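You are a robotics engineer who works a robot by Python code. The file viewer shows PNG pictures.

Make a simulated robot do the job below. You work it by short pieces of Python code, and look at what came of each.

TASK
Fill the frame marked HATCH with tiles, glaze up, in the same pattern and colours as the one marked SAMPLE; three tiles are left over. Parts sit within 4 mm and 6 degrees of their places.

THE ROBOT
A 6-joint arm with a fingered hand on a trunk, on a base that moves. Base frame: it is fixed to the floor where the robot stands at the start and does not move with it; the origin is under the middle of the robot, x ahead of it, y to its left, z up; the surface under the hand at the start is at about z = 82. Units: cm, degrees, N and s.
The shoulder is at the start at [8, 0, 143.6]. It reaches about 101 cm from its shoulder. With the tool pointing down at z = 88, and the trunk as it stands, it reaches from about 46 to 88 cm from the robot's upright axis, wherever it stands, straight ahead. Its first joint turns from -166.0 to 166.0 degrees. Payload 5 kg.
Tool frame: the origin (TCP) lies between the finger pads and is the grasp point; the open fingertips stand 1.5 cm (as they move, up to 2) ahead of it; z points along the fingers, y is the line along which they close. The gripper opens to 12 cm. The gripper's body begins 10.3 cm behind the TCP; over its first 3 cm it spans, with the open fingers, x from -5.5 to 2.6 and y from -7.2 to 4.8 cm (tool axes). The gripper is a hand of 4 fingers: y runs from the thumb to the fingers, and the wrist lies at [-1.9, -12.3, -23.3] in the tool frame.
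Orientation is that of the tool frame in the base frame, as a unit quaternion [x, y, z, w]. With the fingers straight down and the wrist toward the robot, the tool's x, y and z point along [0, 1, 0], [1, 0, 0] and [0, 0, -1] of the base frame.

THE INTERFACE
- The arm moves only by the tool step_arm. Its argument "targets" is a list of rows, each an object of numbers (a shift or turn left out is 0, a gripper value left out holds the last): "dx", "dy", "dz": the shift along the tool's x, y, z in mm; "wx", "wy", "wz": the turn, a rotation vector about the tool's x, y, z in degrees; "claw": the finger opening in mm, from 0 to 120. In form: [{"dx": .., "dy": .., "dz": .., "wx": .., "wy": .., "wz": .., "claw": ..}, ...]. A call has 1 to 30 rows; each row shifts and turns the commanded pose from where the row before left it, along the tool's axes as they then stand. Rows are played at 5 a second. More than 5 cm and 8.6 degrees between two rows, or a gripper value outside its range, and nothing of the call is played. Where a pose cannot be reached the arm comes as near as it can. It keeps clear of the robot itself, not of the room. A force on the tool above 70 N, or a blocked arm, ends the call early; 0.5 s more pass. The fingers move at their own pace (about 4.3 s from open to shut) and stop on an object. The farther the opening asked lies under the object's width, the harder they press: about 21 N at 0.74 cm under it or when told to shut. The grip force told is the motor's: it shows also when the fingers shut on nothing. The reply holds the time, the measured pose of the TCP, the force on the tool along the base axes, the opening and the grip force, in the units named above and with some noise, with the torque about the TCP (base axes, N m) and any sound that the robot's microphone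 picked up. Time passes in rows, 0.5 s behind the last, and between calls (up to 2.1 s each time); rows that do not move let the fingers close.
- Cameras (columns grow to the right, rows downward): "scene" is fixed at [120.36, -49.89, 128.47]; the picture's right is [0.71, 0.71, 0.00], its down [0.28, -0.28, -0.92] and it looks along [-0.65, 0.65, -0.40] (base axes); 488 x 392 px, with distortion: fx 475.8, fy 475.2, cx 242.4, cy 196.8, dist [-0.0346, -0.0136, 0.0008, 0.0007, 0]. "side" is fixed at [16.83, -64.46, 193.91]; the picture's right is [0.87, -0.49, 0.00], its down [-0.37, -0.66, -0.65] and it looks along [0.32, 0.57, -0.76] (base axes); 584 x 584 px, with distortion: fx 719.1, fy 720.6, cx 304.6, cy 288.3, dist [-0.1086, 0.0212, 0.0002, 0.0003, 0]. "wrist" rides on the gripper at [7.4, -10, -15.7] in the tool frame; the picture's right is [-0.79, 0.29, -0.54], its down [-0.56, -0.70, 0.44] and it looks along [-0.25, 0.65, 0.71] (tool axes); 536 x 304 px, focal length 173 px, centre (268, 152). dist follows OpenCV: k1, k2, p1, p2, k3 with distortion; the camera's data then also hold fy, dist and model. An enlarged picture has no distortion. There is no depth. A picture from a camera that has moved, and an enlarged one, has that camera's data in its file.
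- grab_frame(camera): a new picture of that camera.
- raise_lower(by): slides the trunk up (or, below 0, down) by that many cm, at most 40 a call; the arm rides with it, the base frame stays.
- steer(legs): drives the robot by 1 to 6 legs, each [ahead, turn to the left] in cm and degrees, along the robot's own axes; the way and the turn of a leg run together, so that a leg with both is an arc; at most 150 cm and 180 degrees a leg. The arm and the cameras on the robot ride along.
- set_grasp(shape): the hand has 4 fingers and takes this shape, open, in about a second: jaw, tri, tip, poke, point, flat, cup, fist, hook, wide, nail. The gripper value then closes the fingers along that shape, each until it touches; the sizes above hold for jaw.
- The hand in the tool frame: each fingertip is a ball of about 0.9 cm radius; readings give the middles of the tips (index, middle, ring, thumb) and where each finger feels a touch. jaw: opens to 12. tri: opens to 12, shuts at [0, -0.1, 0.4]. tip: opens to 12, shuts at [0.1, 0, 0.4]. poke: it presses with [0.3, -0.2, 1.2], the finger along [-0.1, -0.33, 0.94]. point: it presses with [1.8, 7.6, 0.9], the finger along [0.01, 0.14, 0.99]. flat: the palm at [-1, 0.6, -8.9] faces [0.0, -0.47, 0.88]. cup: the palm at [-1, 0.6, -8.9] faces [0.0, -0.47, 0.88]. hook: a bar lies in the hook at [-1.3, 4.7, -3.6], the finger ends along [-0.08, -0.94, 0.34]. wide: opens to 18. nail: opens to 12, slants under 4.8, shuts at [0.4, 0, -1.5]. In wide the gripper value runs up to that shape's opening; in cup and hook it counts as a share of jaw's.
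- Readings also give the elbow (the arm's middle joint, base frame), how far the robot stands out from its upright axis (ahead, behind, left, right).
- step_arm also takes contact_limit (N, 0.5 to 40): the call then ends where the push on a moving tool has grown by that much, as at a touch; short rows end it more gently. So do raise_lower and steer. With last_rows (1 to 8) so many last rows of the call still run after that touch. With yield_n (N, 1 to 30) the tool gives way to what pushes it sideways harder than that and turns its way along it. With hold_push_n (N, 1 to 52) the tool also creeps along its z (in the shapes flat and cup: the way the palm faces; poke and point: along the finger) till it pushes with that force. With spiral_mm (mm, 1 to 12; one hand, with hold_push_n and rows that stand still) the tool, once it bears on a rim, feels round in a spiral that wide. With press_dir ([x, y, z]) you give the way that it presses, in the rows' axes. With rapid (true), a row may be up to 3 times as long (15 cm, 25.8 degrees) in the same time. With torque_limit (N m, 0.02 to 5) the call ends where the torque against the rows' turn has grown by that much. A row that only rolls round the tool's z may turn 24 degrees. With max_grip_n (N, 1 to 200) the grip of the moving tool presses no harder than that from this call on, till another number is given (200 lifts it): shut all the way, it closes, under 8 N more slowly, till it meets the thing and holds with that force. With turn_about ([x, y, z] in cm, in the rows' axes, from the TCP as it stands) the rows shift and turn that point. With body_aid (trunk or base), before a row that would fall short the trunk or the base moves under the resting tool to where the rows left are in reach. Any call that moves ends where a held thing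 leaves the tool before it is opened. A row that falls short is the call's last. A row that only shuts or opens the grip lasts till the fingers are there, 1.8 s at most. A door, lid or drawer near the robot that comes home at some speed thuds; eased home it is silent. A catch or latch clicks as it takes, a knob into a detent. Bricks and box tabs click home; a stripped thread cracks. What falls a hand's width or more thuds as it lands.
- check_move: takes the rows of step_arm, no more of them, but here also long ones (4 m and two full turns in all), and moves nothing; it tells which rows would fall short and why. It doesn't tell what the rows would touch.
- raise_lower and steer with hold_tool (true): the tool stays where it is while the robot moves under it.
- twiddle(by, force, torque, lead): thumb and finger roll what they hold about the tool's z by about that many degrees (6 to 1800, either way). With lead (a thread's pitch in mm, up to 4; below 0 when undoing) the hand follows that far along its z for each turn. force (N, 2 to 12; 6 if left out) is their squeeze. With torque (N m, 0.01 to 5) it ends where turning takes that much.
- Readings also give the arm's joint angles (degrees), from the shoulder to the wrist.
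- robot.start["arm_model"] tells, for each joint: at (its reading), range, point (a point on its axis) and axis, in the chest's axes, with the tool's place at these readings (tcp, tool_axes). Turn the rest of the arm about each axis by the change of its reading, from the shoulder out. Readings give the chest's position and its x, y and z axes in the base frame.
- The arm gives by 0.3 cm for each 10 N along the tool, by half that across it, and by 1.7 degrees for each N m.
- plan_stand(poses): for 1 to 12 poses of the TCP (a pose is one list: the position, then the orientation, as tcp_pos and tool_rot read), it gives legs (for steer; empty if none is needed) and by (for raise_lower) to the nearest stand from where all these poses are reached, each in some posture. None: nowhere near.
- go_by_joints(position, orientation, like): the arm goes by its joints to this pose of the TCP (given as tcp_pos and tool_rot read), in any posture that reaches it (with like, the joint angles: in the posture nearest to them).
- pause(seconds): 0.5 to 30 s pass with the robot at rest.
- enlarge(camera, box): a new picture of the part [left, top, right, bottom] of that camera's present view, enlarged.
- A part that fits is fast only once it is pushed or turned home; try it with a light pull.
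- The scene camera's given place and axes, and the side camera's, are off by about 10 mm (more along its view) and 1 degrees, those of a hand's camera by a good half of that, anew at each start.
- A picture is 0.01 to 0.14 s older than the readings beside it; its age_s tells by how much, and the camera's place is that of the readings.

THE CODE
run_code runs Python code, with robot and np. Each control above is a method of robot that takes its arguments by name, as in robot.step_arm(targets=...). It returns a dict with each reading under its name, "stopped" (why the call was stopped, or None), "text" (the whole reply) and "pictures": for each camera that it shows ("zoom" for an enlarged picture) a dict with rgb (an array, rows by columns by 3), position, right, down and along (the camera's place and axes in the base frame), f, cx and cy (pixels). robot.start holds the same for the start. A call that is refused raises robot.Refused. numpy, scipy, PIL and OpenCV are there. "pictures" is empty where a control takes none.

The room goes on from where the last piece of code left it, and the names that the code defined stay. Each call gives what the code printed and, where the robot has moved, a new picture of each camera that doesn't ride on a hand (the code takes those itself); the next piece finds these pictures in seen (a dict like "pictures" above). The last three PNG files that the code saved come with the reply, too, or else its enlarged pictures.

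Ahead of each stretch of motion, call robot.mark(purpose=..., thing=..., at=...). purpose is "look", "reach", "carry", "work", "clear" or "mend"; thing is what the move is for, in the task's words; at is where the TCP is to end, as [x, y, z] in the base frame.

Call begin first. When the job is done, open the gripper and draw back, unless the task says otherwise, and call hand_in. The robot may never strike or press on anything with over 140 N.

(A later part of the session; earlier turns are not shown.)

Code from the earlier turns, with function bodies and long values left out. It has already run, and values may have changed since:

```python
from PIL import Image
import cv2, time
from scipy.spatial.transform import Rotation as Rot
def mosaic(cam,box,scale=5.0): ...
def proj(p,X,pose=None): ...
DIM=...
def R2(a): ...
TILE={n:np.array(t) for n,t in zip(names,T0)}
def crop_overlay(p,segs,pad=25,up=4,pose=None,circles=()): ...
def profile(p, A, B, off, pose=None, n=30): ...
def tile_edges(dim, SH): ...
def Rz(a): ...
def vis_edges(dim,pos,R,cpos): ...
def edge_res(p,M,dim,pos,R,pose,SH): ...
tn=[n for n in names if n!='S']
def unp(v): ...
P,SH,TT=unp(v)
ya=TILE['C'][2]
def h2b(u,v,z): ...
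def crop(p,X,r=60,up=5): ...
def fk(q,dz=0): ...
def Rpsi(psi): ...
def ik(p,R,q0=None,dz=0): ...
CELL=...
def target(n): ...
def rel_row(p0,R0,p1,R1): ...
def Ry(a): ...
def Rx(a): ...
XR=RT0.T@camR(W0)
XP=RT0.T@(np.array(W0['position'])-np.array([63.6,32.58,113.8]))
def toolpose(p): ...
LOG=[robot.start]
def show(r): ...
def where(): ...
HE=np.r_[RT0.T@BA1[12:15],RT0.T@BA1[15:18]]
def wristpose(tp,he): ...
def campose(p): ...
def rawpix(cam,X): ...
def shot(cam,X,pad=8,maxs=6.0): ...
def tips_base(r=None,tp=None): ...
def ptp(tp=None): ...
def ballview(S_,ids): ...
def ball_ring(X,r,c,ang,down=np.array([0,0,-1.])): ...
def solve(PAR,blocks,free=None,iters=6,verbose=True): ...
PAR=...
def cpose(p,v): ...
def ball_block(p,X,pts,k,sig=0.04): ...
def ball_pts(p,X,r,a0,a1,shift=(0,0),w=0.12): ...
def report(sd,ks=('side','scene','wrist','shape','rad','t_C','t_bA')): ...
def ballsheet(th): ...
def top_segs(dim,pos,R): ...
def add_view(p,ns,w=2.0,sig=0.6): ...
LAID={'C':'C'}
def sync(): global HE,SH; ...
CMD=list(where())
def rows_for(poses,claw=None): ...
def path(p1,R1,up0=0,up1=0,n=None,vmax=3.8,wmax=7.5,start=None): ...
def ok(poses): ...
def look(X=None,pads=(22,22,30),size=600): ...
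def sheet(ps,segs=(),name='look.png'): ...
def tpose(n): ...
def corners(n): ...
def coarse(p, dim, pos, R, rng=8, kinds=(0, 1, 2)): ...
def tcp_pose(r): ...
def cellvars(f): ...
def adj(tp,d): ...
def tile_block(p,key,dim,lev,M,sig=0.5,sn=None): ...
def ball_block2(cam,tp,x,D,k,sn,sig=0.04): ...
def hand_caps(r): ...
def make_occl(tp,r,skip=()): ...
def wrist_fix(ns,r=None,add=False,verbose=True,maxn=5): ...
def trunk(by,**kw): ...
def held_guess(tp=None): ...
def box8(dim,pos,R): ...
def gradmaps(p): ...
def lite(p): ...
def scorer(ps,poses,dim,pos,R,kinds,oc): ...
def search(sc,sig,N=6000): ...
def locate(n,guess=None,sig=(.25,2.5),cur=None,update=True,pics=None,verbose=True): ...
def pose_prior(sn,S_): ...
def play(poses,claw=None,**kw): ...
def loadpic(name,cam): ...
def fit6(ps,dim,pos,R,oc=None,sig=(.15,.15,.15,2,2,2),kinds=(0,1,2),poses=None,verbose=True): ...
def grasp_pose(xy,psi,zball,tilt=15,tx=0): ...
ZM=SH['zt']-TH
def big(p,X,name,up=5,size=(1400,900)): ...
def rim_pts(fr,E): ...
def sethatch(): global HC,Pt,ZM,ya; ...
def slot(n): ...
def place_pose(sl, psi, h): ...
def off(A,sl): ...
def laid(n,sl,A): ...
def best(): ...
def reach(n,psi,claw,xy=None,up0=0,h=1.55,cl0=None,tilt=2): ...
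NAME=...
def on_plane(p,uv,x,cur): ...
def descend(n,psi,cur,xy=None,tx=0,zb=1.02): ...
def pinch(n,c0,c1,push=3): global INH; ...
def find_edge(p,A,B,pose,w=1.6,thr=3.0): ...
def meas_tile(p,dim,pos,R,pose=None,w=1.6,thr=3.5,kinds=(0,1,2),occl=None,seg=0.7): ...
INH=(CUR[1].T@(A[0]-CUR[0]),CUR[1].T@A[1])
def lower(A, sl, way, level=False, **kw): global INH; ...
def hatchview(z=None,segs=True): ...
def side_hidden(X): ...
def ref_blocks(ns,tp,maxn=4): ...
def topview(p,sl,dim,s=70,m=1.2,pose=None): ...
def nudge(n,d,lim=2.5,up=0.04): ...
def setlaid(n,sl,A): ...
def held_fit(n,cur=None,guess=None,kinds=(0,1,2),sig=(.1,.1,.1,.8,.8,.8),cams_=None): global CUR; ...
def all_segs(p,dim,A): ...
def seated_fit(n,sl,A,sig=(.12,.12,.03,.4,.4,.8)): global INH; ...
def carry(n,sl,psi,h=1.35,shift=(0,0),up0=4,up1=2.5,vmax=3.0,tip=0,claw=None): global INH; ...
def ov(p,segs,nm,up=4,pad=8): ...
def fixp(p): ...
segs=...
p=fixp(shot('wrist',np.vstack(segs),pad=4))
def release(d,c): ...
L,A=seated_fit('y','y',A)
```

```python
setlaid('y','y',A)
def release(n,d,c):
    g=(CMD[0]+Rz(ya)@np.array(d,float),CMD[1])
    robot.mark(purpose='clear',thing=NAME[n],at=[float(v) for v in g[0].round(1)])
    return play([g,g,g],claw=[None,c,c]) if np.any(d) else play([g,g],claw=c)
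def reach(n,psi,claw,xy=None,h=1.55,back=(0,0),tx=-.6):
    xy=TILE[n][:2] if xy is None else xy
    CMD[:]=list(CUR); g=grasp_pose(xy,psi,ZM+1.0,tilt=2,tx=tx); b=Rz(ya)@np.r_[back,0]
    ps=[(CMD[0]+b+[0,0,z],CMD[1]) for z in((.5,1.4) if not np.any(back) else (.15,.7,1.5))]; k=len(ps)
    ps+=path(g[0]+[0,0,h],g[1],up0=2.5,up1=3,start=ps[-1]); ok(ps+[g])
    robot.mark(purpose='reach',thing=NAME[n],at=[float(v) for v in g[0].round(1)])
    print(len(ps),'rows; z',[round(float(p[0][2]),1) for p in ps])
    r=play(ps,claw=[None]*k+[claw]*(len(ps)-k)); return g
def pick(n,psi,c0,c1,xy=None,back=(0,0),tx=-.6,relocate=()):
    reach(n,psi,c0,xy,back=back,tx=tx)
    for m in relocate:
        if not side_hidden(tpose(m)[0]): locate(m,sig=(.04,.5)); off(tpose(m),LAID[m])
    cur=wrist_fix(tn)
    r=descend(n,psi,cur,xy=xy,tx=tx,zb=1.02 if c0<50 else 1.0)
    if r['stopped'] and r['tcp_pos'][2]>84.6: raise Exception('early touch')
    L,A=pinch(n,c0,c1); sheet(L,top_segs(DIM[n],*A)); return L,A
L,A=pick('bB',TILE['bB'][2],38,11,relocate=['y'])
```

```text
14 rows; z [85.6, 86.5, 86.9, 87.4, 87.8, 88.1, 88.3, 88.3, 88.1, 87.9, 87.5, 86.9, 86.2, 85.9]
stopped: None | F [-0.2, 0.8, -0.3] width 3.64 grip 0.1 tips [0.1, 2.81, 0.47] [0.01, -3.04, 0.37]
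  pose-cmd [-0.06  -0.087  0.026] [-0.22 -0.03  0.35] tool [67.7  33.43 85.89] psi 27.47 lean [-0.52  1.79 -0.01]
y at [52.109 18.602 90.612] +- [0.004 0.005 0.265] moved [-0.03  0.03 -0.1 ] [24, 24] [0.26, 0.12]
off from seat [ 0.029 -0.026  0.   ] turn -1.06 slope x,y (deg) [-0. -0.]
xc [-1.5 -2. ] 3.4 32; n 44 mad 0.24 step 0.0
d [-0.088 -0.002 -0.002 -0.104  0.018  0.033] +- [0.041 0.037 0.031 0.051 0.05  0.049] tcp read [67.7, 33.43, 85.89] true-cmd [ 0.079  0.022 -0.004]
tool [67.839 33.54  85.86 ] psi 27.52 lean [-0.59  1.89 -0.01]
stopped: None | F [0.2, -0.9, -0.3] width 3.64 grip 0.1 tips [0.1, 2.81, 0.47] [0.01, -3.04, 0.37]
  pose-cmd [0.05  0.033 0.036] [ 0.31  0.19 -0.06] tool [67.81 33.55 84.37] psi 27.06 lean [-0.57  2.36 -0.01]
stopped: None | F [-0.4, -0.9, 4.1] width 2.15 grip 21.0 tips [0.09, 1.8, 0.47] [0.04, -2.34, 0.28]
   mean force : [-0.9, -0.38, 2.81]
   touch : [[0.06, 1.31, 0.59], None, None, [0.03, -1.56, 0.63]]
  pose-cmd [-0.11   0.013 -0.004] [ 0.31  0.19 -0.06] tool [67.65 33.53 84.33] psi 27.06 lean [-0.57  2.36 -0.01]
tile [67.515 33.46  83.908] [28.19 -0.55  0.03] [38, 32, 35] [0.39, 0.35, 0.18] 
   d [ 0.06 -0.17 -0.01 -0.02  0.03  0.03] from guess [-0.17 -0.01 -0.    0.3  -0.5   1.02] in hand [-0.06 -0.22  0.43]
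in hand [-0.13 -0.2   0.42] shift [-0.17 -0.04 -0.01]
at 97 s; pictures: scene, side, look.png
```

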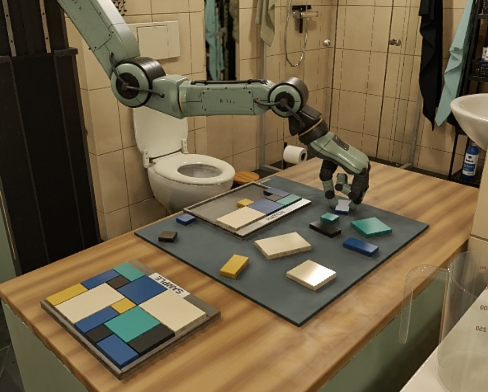

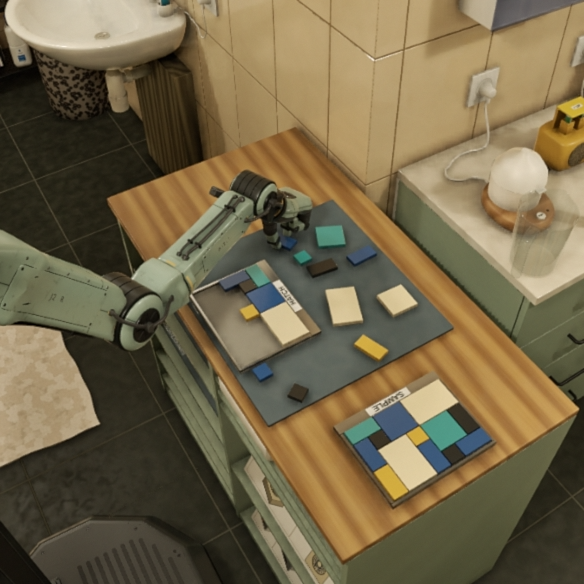

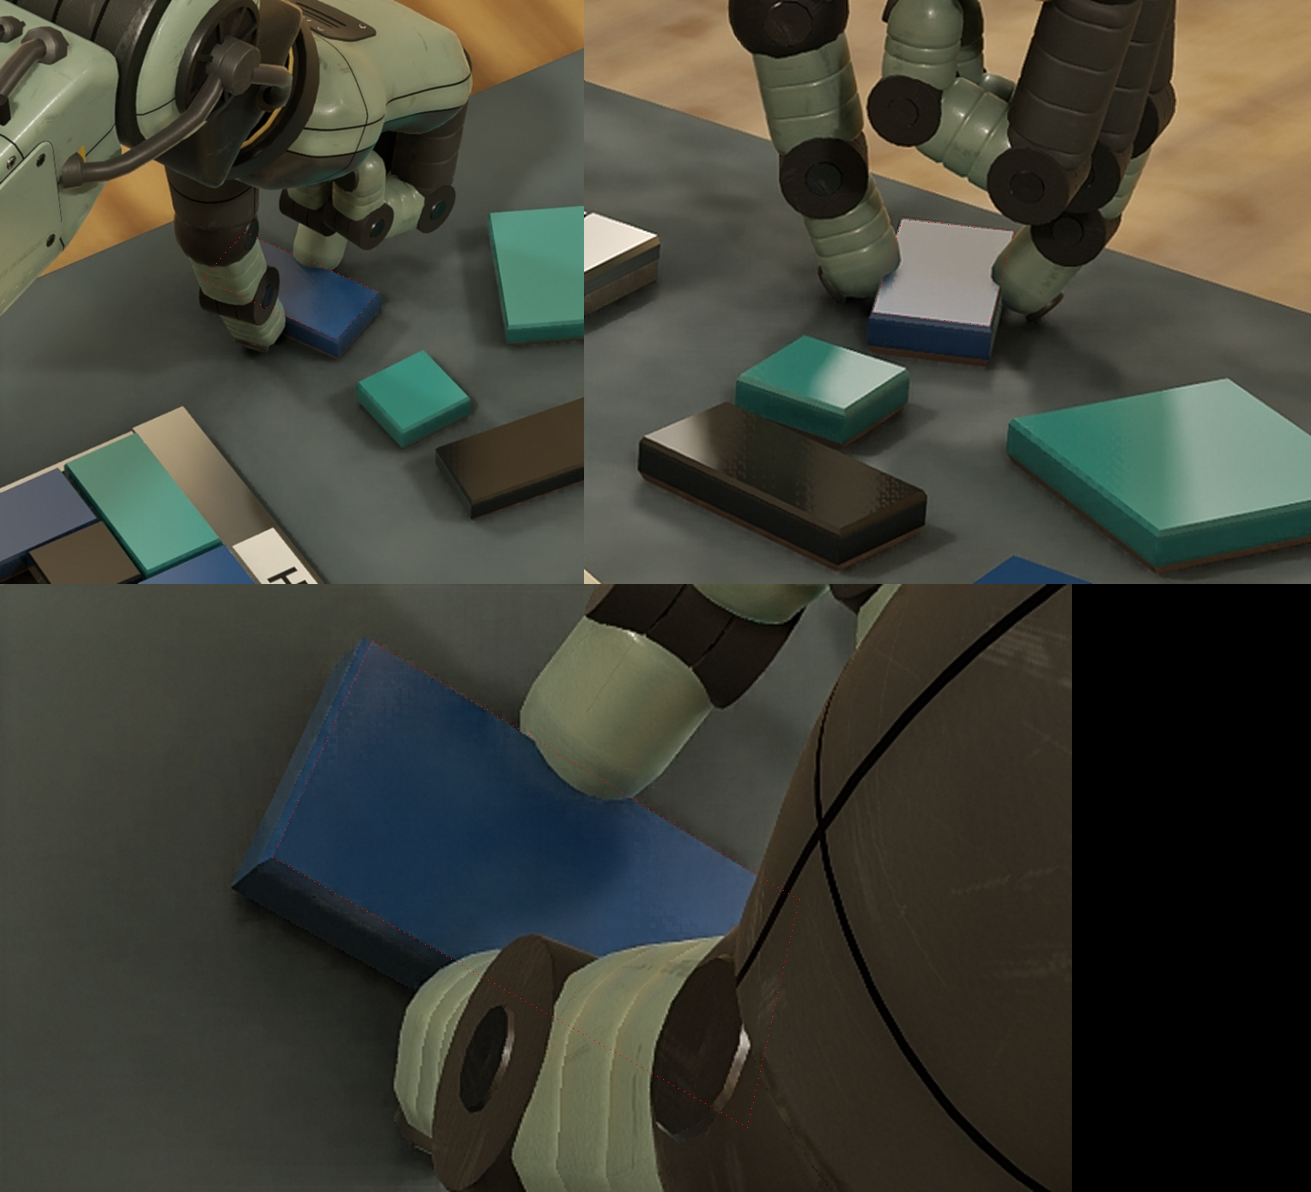

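```python
def rim_refs(tp,held):
    oc=make_occl(tp,LOG[-1]); c,Rc=wristpose(tp,HE); boxes=[(DIM[m],)+tpose(m) for m in LAID]+[held]
    def hid(x):
        if oc(x,c): return True
        for dim,pos,R in boxes:
            for z in(pos[2],pos[2]-.5,pos[2]-1):
                if z<=x[2]: continue
                q=R.T@(x+(c-x)*(z-x[2])/(c[2]-x[2])-pos)
                if abs(q[0])<dim[0]*1.5+.03 and abs(q[1])<dim[1]*1.5+.03: return True
        return False
    out=[]
    for side,rg in[(1,np.arange(-10.5,10,3)),(2,np.arange(-7.5,7,3)),(3,np.arange(-7.5,7,3))]:
        cand=[]
        for s_ in rg:
            X=rim_pts(PAR['frame'],[(side,o,s_+k) for o in(0,1) for k in(.1,2.9)]); Y=(X-c)@Rc
            if Y[:,2].min()<3: continue
            uv=Y[:,:2]/Y[:,2:]*173.2+[268,152]
            if uv.min()<3 or uv[:,0].max()>533 or uv[:,1].max()>301 or any(hid(x) for x in X): continue
            cand.append((np.linalg.norm(X.mean(0)-tp[0]),s_,X))
        out+=[(X,shot('wrist',X,pad=5)) for _,_,X in sorted(cand,key=lambda a:a[0])[:2]]
    return out
def rim_scorer(X,p):
    gradmaps(p); pose=campose(p); t=np.linspace(0,1,12)[:,None]; P=np.vstack([X[0]+(X[1]-X[0])*t,X[2]+(X[3]-X[2])*t])
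    uv=proj(p,X,pose); d=uv[1]-uv[0]; n=np.array([-d[1],d[0]])/np.linalg.norm(d); n*=np.sign(n@(uv[2]-uv[0])); sg=np.repeat([1,-1],12)
    def sc(V):
        Q=proj(p,P+V[:,None,:3],pose).astype(np.float32); g=(cv2.remap(p['gx'],Q[...,0],Q[...,1],1)*n[0]+cv2.remap(p['gy'],Q[...,0],Q[...,1],1)*n[1]).sum(-1)*sg/1.7
        return np.sqrt(g.clip(0)).sum(1)
    return sc
def held_fit(n,cur=None,guess=None,kinds=(0,1,2),sig=(.1,.1,.1,.8,.8,.8),cams_=None):
    global CUR
    dim=DIM[n]; g=held_guess(best()); X=box8(dim,*g)
    ps=[shot(c,X,pad=5) for c in('side','scene','wrist')]; pw=ps[2]; tp=toolpose(pw)
    fx=[ps[1]] if side_hidden(g[0]) else ps[:2]
    refs,oc=ref_blocks([m for m in tn if m!=n],tp,5); rims=rim_refs(tp,(dim,)+g)
    s2=[scorer([p],[campose(p)],DIM[m],*tpose(m),(0,1),oc) for m,p in refs]+[rim_scorer(*x) for x in rims]
    Q={'v':np.zeros(6),'d':search(lambda V:sum(s(-V) for s in s2)-(V**2).sum(1)*100,[.13,.13,.08,0,0,0],3000) if s2 else np.zeros(6)}
    pp=pose_prior('d',dict(tp=tp,r=LOG[-1]))
    def wp(d): return wristpose(adj(tp,d),HE)
    def rblocks(w):
        bl=[];cnt=[]
        for m,p in refs:
            M=meas_tile(p,DIM[m],*tpose(m),pose=wp(Q['d']),w=w,kinds=(0,1),occl=oc)
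            if len(M): cnt.append((m,len(M))); bl.append((['d'],(lambda d,p=p,M=M,m=m:edge_res(p,M,DIM[m],*tpose(m),wp(d),SH)/1.2),True))
        for X,p in rims:
            M=[]
            for a,b in((X[0],X[1]),(X[2],X[3])):
                for t in np.arange(4)/4:
                    e=find_edge(p,a+(b-a)*t,a+(b-a)*(t+.25),wp(Q['d']),w,5)
                    if e is not None: M.append(np.r_[a+(b-a)*(t+.125),e[0],e[1]])
            if M: M=np.array(M); cnt.append(('rim',len(M))); bl.append((['d'],(lambda d,p=p,M=M:((proj(p,M[:,:3],wp(d))-M[:,3:5])*M[:,5:]).sum(1)/1.2),True))
        return bl,cnt
    for w in(2.2,1.6): solve(Q,rblocks(w)[0]+[pp],iters=3,verbose=False)
    g=held_guess(adj(tp,Q['d'])) if guess is None else guess
    sc=scorer(fx+[pw],[campose(p) for p in fx]+[wp(Q['d'])],dim,*g,kinds,None)
    Q['v']=search(sc,sig,12000)
    for it in range(4):
        bl=[];cnt=[]
        for p in fx:
            M=meas_tile(p,dim,*adj(g,Q['v']),w=1.2,kinds=kinds,seg=.5); cnt.append(len(M))
            if len(M): bl.append((['v'],(lambda v,p=p,M=M:edge_res(p,M,dim,*adj(g,v),campose(p),SH)/.5),True))
        M=meas_tile(pw,dim,*adj(g,Q['v']),pose=wp(Q['d']),w=2.4 if it==0 else 1.6,kinds=kinds,seg=.5,thr=2.5); cnt.append(len(M))
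        if len(M): bl.append((['v','d'],(lambda v,d,M=M:edge_res(pw,M,dim,*adj(g,v),wp(d),SH)/.7),True))
        b,c=rblocks(1.6); bl+=b; cnt+=c
        sd=solve(Q,bl+[(['v'],lambda v:v/np.array(sig)/2,False),pp],iters=3,verbose=False)
    A=adj(g,Q['v']); CUR=adj(tp,Q['d'])
    print('tile',A[0].round(3),Rot.from_matrix(A[1]).as_euler('ZYX',degrees=True).round(2),cnt,[round(float(np.median(abs(b[1](*[Q[k] for k in b[0]])))),2) for b in bl],'\n   d',Q['d'].round(2),'from guess',Q['v'].round(2),'in hand',(CUR[1].T@(A[0]-CUR[0])).round(2))
    return ps[:2]+[fixp(pw)],A
L,A=carry('bB','v',91,h=1.5,shift=(0,0))
```

```text
16 rows; z [84.5, 84.7, 85.2, 85.6, 86.4, 87.1, 87.7, 88.0, 88.2, 88.3, 88.2, 88.1, 87.7, 87.3, 86.8, 86.5]
stopped: None | F [-0.1, -0.3, 0.1] width 2.09 grip 21.0 tips [0.09, 1.8, 0.47] [0.04, -2.14, 0.31]
   touch : [[0.05, 1.25, 0.71], None, None, [0.03, -1.63, 0.61]]
  pose-cmd [-0.048 -0.077 -0.105] [-0.37 -0.16  0.1 ] tool [47.47 18.64 86.35] psi 90.58 lean [0.33 2.18 0.01]
tile [47.625 18.526 85.862] [91.83  1.82 -0.36] [45, 31, ('rim', 6), ('rim', 8), ('rim', 8)] [0.19, 0.15, 0.18, 0.26, 0.04] 
   d [-0.09 -0.06  0.07 -0.02  0.03 -0.  ] from guess [ 0.    0.04 -0.07 -1.47 -0.23  0.06] in hand [-0.06 -0.17  0.5 ]
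off from seat [0.066 0.029 1.338] turn 0.16 slope x,y (deg) [ 0.41 -1.81]
at 101 s; pictures: scene, side, look.png
```

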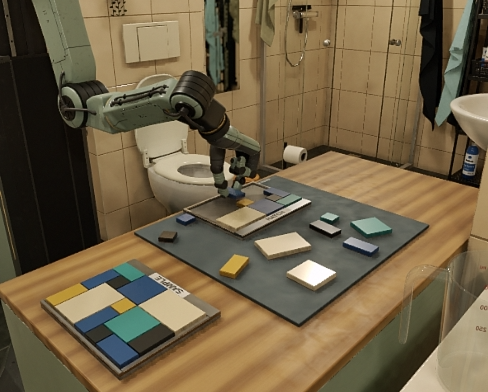

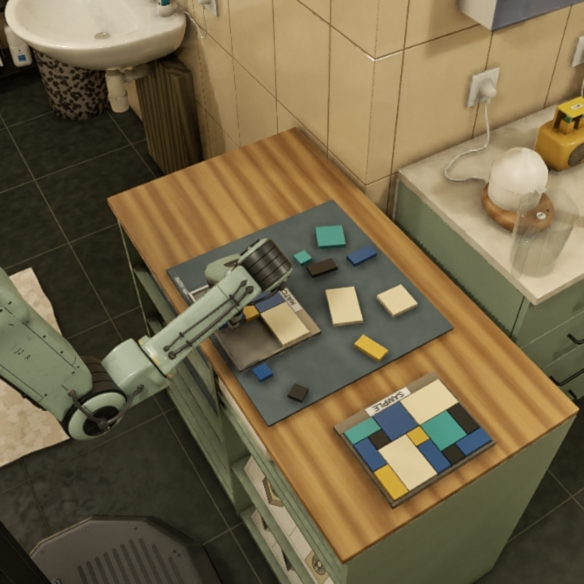

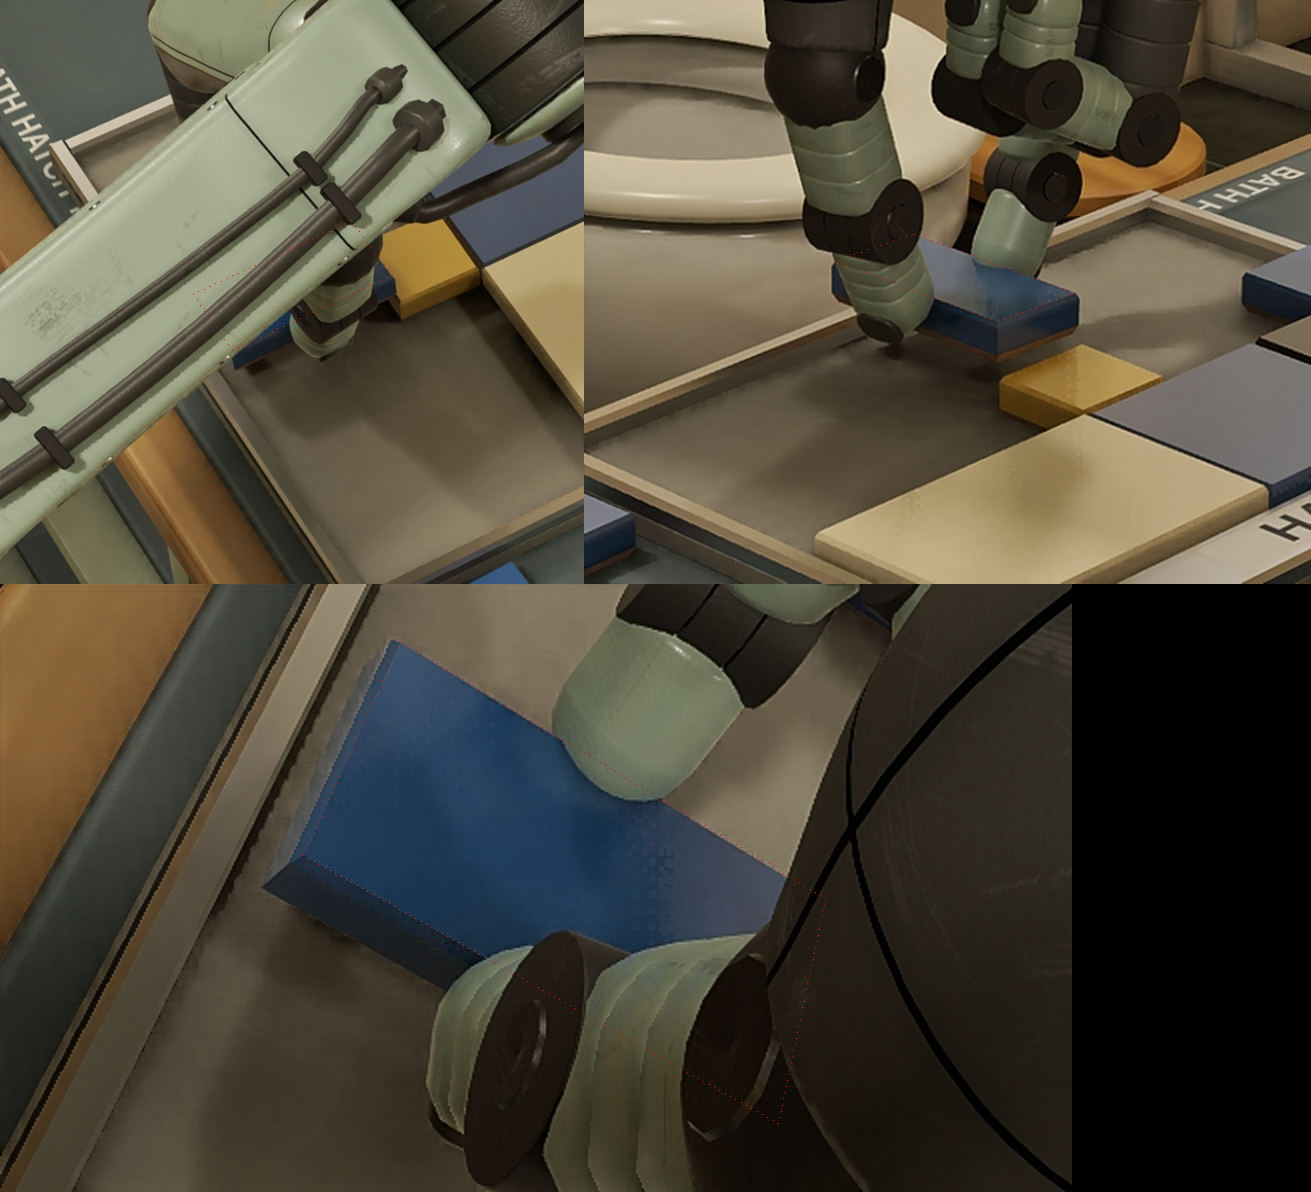

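```python
def lower(A,sl,way,level=False,yaw=0,**kw):
    d,a=off(A,sl); w=CUR; CMD[:]=list(w)
    global INH
    INH=(w[1].T@(A[0]-w[0]),w[1].T@A[1]); a-=yaw
    dR=Rz(-a) if abs(a)>0.2 else np.eye(3)
    if level: dR=dR@Rot.from_rotvec(level*np.cross(A[1][:,2],[0,0,1])).as_matrix()
    R=dR@w[1]; p=slot(sl)-R@INH[0]
    return play([(p+Rz(ya)@np.array(x,float),R) for x in way],**kw)
r=lower(A,'v',[(.04,0,1.15),(.04,0,.7),(.04,0,.25),(0.03,0,-.01)],level=1,yaw=.6,contact_limit=5)
L,A=held_fit('bB'); off(A,'v'); sheet(L,top_segs(DIM['bB'],*A))
```

```text
off from seat [0.066 0.029 1.338] turn 0.16 slope x,y (deg) [ 0.41 -1.81]
stopped: None | F [-0.7, -0.8, 0.5] width 2.09 grip 21.3 tips [0.09, 1.8, 0.47] [0.04, -2.14, 0.31]
   touch : [[0.17, 1.28, 0.64], None, None, [0.02, -1.61, 0.63]]
  pose-cmd [-0.108 -0.006  0.041] [ 0.33 -0.26 -0.26] tool [47.44 18.65 85.06] psi 90.77 lean [-1.85  2.28 -0.04]
tile [47.505 18.515 84.485] [92.07 -0.21  0.15] [38, 34, ('rim', 8), ('rim', 7), ('rim', 8)] [0.24, 0.34, 0.25, 0.28, 0.05] 
   d [ 0.06  0.02 -0.01 -0.01 -0.03  0.05] from guess [-0.04  0.04 -0.04 -0.13  0.39  0.12] in hand [-0.02 -0.17  0.51]
off from seat [-0.054  0.022 -0.039] turn 0.40 slope x,y (deg) [-0.16  0.2 ]
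at 102 s; pictures: scene, side, look.png
```

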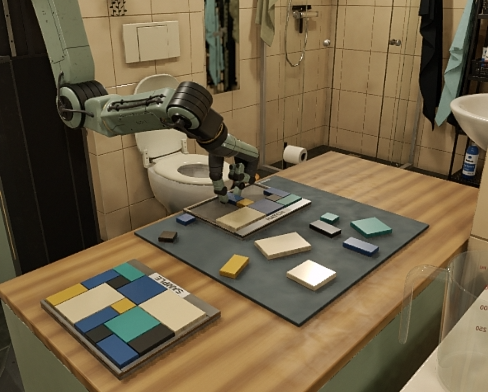

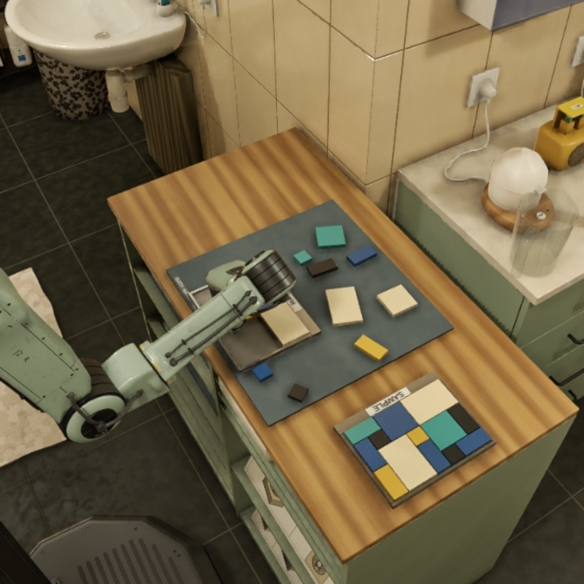

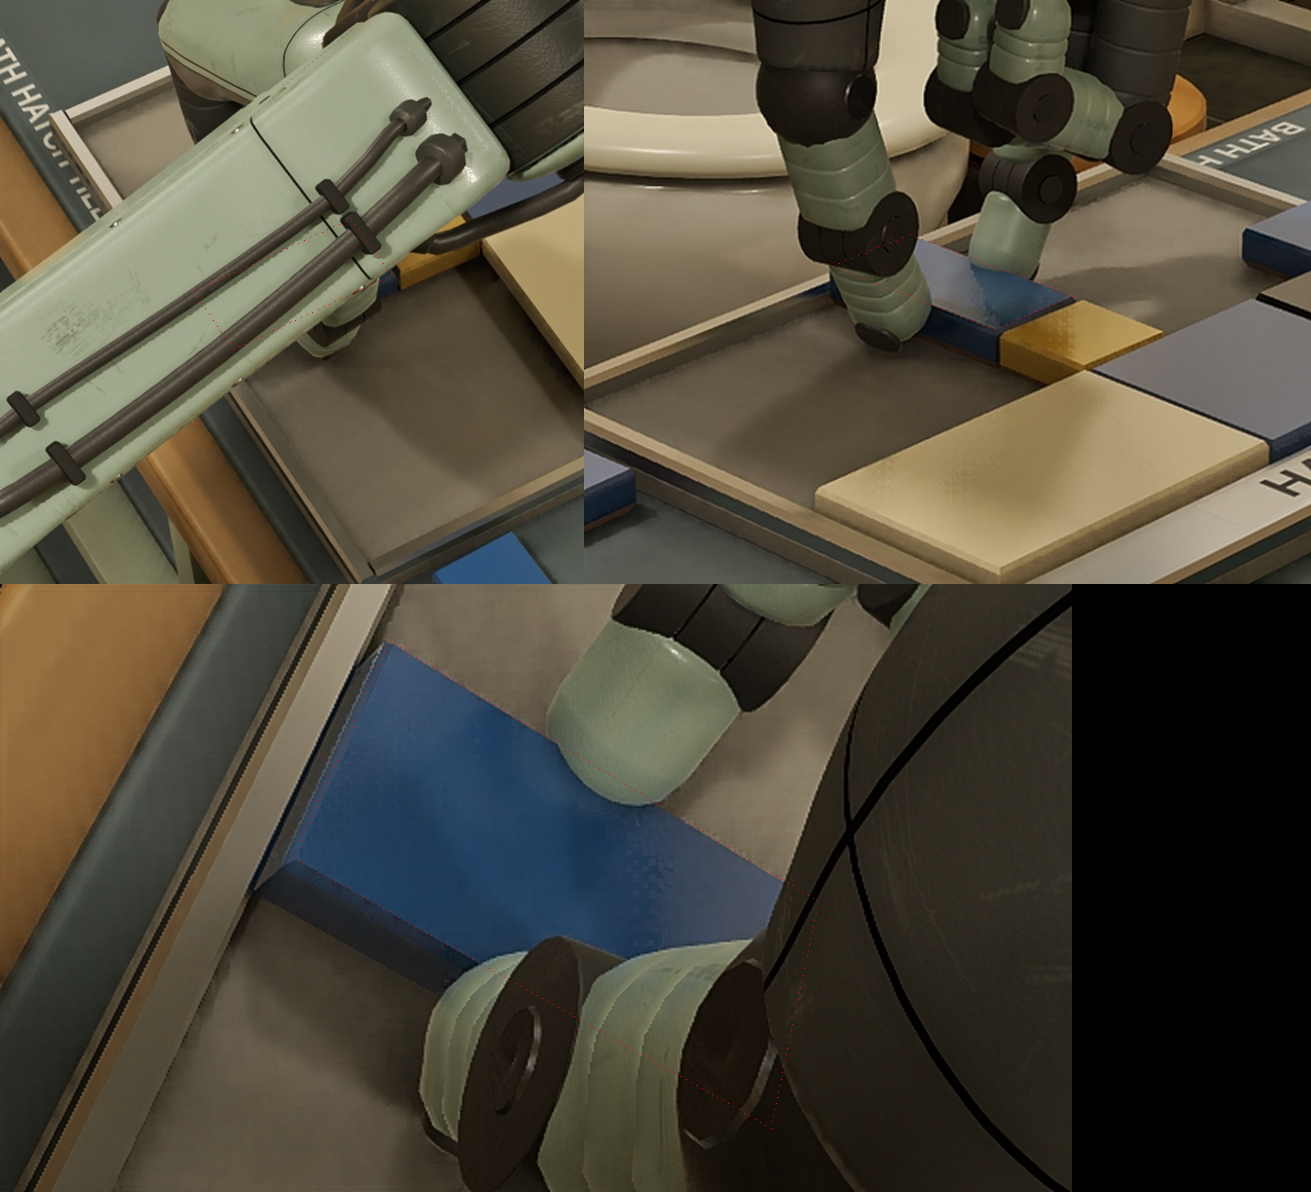

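```python
r=release('bB',(0,0,0),36)
L,A=seated_fit('bB','v',A,sig=(.08,.08,.01,.3,.3,.8))
```

```text
stopped: None | F [0.6, 0.1, 0.5] width 3.75 grip 0.2 tips [0.04, 2.72, 0.5] [0.04, -2.99, 0.3]
   mean force : [0.05, 0.24, 0.81]
   touch : [None, None, None, [0.51, -3.37, 1.53]]
  pose-cmd [-0.118  0.014  0.021] [ 0.21 -0.14 -0.37] tool [47.43 18.67 85.04] psi 90.65 lean [-1.73  2.4  -0.04]
tile [47.421 18.599 84.453] [91.73 -0.19  0.37] [33, 35, ('rim', 8), ('rim', 8), ('rim', 8)] [0.19, 0.18, 0.34, 0.31, 0.18] 
   d [ 0.07  0.09 -0.03 -0.08  0.04  0.02] from guess [-0.14  0.1  -0.07  0.18  0.37  0.06] in hand [ 0.07 -0.16  0.51]
off from seat [-0.136  0.108 -0.071] turn 0.06 slope x,y (deg) [-0.37  0.18]
at 104 s; pictures: scene, side, tv.png, look.png
```

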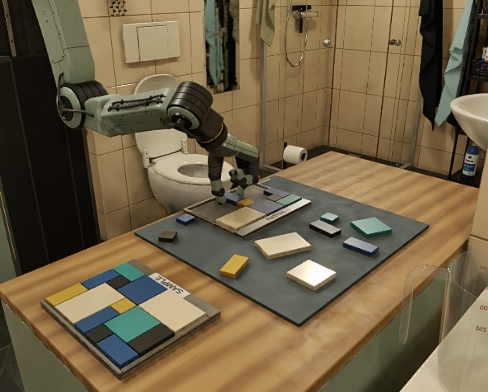

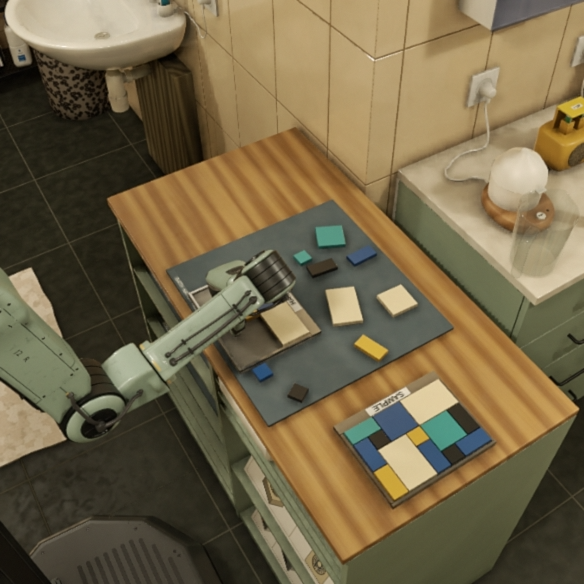

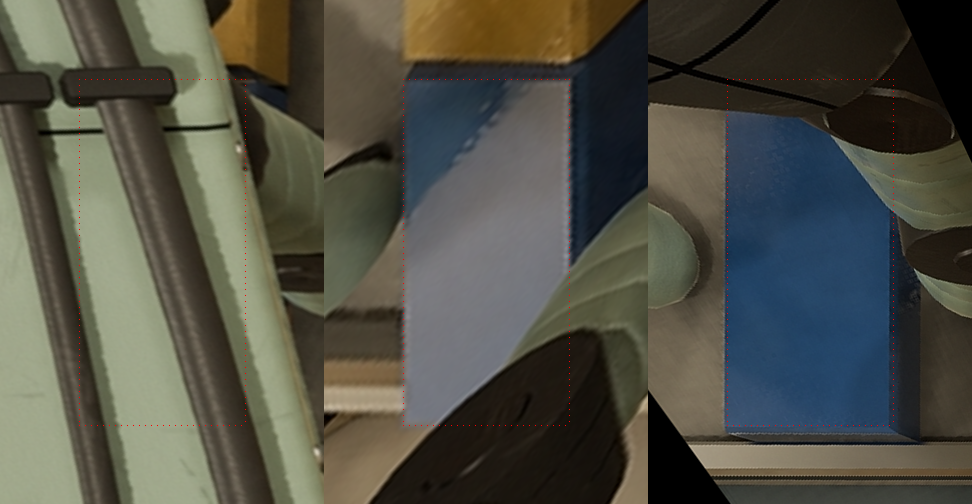

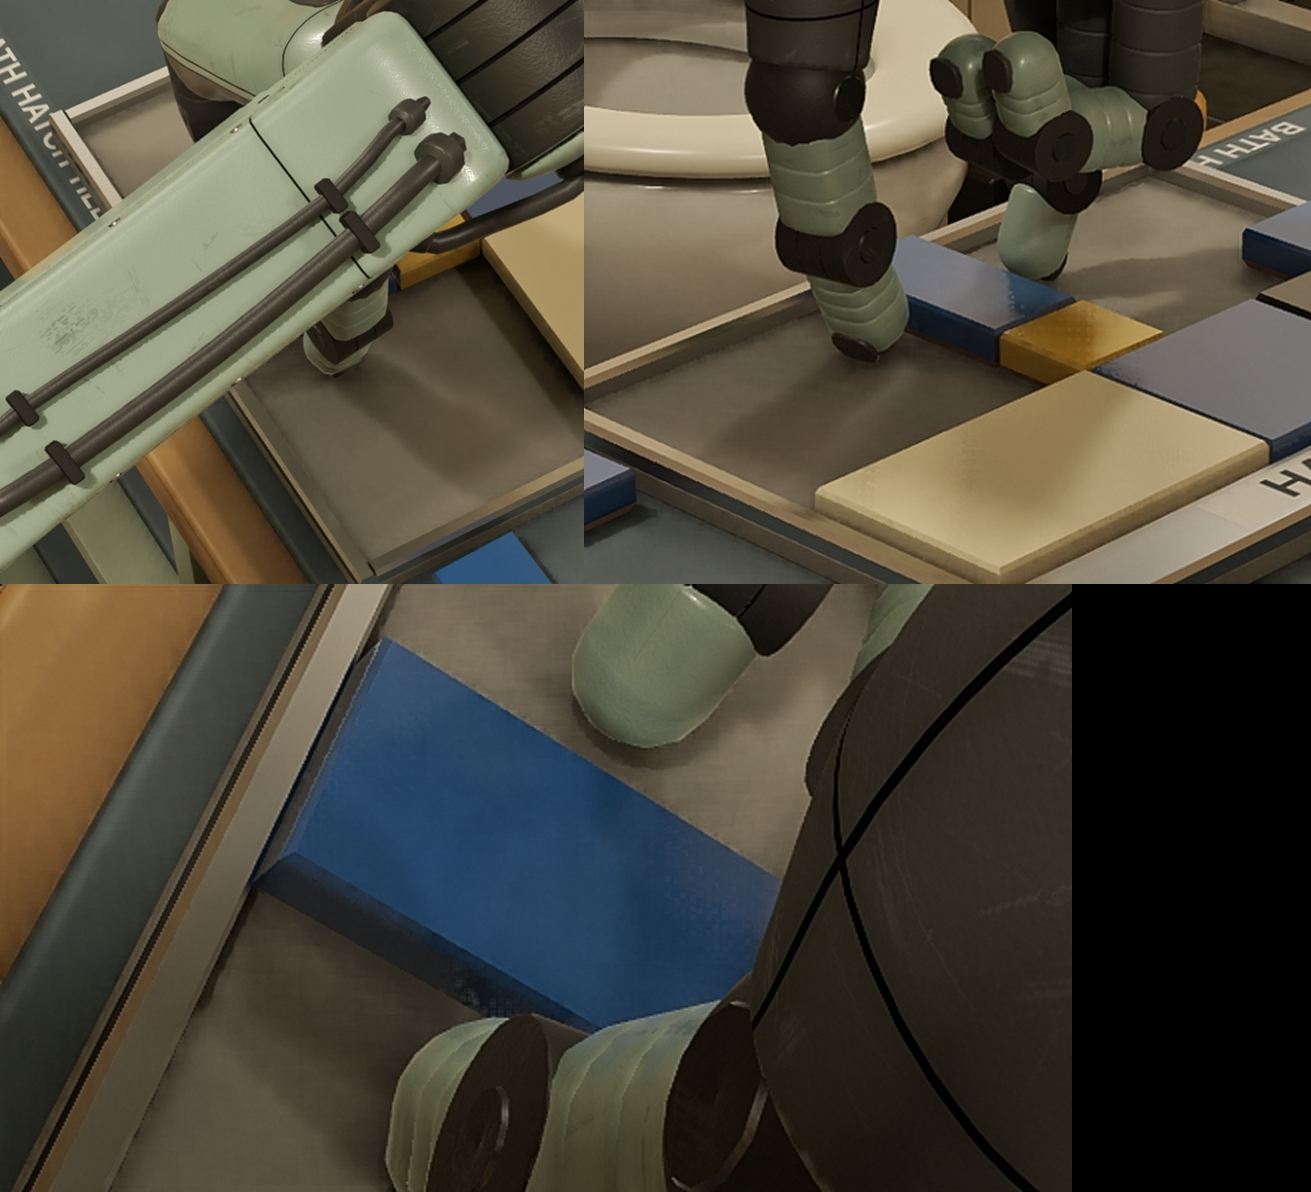

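```python
setlaid('bB','v',(slot('v'),A[1]))
L,A=pick('Y',TILE['Y'][2],38,11)
def survey(ns=None,show=True):
    ps=[]
    for c,box in(('side',[180,250,330,380]),('scene',[178,170,320,245])): ps.append(mosaic(c,box,5.5))
    Q={'f':np.zeros(3)}; bl=[]
    for p in ps:
        E=[];M=[]
        for side,outer,s0,s1 in[(0,0,-10,10),(1,0,-10,10),(1,1,-10,10),(2,0,-7,7),(2,1,-7,7),(3,0,-7,7),(3,1,-7,7)]:
            if side==0 and p['cam']=='side': continue
            for s_ in np.arange(s0,s1):
                a,b=rim_pts(PAR['frame'],[(side,outer,s_),(side,outer,s_+1)]); e=find_edge(p,a,b,None,1.6,5)
                if e is not None: E.append((side,outer,s_+.5)); M.append(np.r_[e[0],e[1]])
        M=np.array(M); print(p['cam'],len(M),end=' ')
        bl.append((['f'],(lambda f,p=p,E=E,M=M:((proj(p,rim_pts(PAR['frame']+np.r_[f,0,0,0,0],E))-M[:,:2])*M[:,2:]).sum(1)/.5),True))
    solve(Q,bl,iters=3); print('frame moved',Q['f'].round(3))
    for n in ns or LAID:
        locate(n,sig=(.04,.4),pics=ps,verbose=False); t=TILE[n]; d=R2(-ya)@(t[:2]-target(LAID[n])[:2]); print(LAID[n],d.round(3),round((t[2]-ya+45)%90-45,2))
    CELL['all']=(2,3); ims=[topview(p,'all',(5,7),44) for p in ps]; Image.fromarray(np.vstack(ims)).save('sv.png'); return ps
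SV=survey()
```

```text
15 rows; z [85.5, 86.4, 86.7, 87.2, 87.6, 87.9, 88.1, 88.2, 88.1, 88.0, 87.8, 87.4, 86.9, 86.2, 85.9]
stopped: None | F [-0.7, 0.3, 0.8] width 3.8 grip 0.2 tips [-0.05, 2.79, 0.51] [-0.04, -2.9, 0.34]
  pose-cmd [-0.073 -0.126 -0.054] [0.11 0.   0.31] tool [68.31 -0.22 85.81] psi 21.02 lean [-0.64  2.11 -0.01]
D [5.  0.5] 2.7 84; xc [5.5 2. ] 2.7 53; C [ 5.5 -0.5] 3.0 34; K [10.5  2. ] 2.7 47; bC [7.  1.5] 2.2 47; n 277 mad 0.4 step 0.0002
d [-0.089  0.089  0.004 -0.058  0.035  0.15 ] +- [0.005 0.004 0.008 0.017 0.024 0.014] tcp read [68.31, -0.22, 85.81] true-cmd [0.049 0.04  0.011]
tool [68.432 -0.054 85.875] psi 21.02 lean [-0.56  1.96 -0.01]
stopped: stopped in row 3: the force on the tool changed by as much as was asked; the commanded pose now lies on the row's line, as far along as the tool got | F [-0.3, 0.3, 0.1] width 3.83 grip 0.0 tips [-0.05, 2.79, 0.51] [-0.08, -2.91, 0.29]
   touch : [None, None, None, [0.51, -3.43, 1.56]]
   stopped in row 3 : the force on the tool changed by as much as was asked; the commanded pose now lies on the row's line, as far along as the tool got
  pose-cmd [-0.063  0.044 -0.044] [-0.14  0.05 -0.2 ] tool [68.32 -0.05 84.29] psi 20.51 lean [-0.51  1.88 -0.01]
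stopped: None | F [0.0, 0.2, 1.9] width 2.26 grip 21.6 tips [0.1, 1.81, 0.52] [0.02, -2.4, 0.31]
   mean force : [-0.26, 0.25, 2.88]
   touch : [[0.09, 1.31, 0.56], None, None, [-0.04, -1.56, 0.56]]
  pose-cmd [ 0.03  0.01 -0.02] [ 0.12 -0.22 -0.07] tool [68.35 -0.04 84.27] psi 20.44 lean [-0.76  1.92 -0.01]
tile [68.283 -0.102 83.904] [21.43 -0.38 -0.29] [35, 39, 38, ('D', 63), ('xc', 40), ('C', 31), ('K', 35), ('bC', 35), ('rim', 8), ('rim', 8)] [0.56, 0.28, 0.34, 0.16, 0.32, 0.27, 0.35, 0.28, 0.31, 0.39] 
   d [ 0.12  0.06 -0.03  0.02 -0.08  0.18] from guess [-0.08 -0.05 -0.07 -0.12 -0.43  0.58] in hand [-0.11 -0.19  0.42]
in hand [-0.07 -0.07  0.41] shift [-0.02  0.   -0.01]
side 54 scene 44 n 98 mad 0.33 step 0.001
frame moved [-0.004 -0.003 -0.03 ]
C [-0.035  0.082] -0.36
b [-0.046  0.013] 0.17
k [0.009 0.087] -1.15
T [0.022 0.045] -0.23
B [ 0.05  -0.038] -0.33
y [ 0.035 -0.016] -1.1
v [-0.048  0.005] -0.2
at 111 s; pictures: scene, side, look.png, sv.png
```

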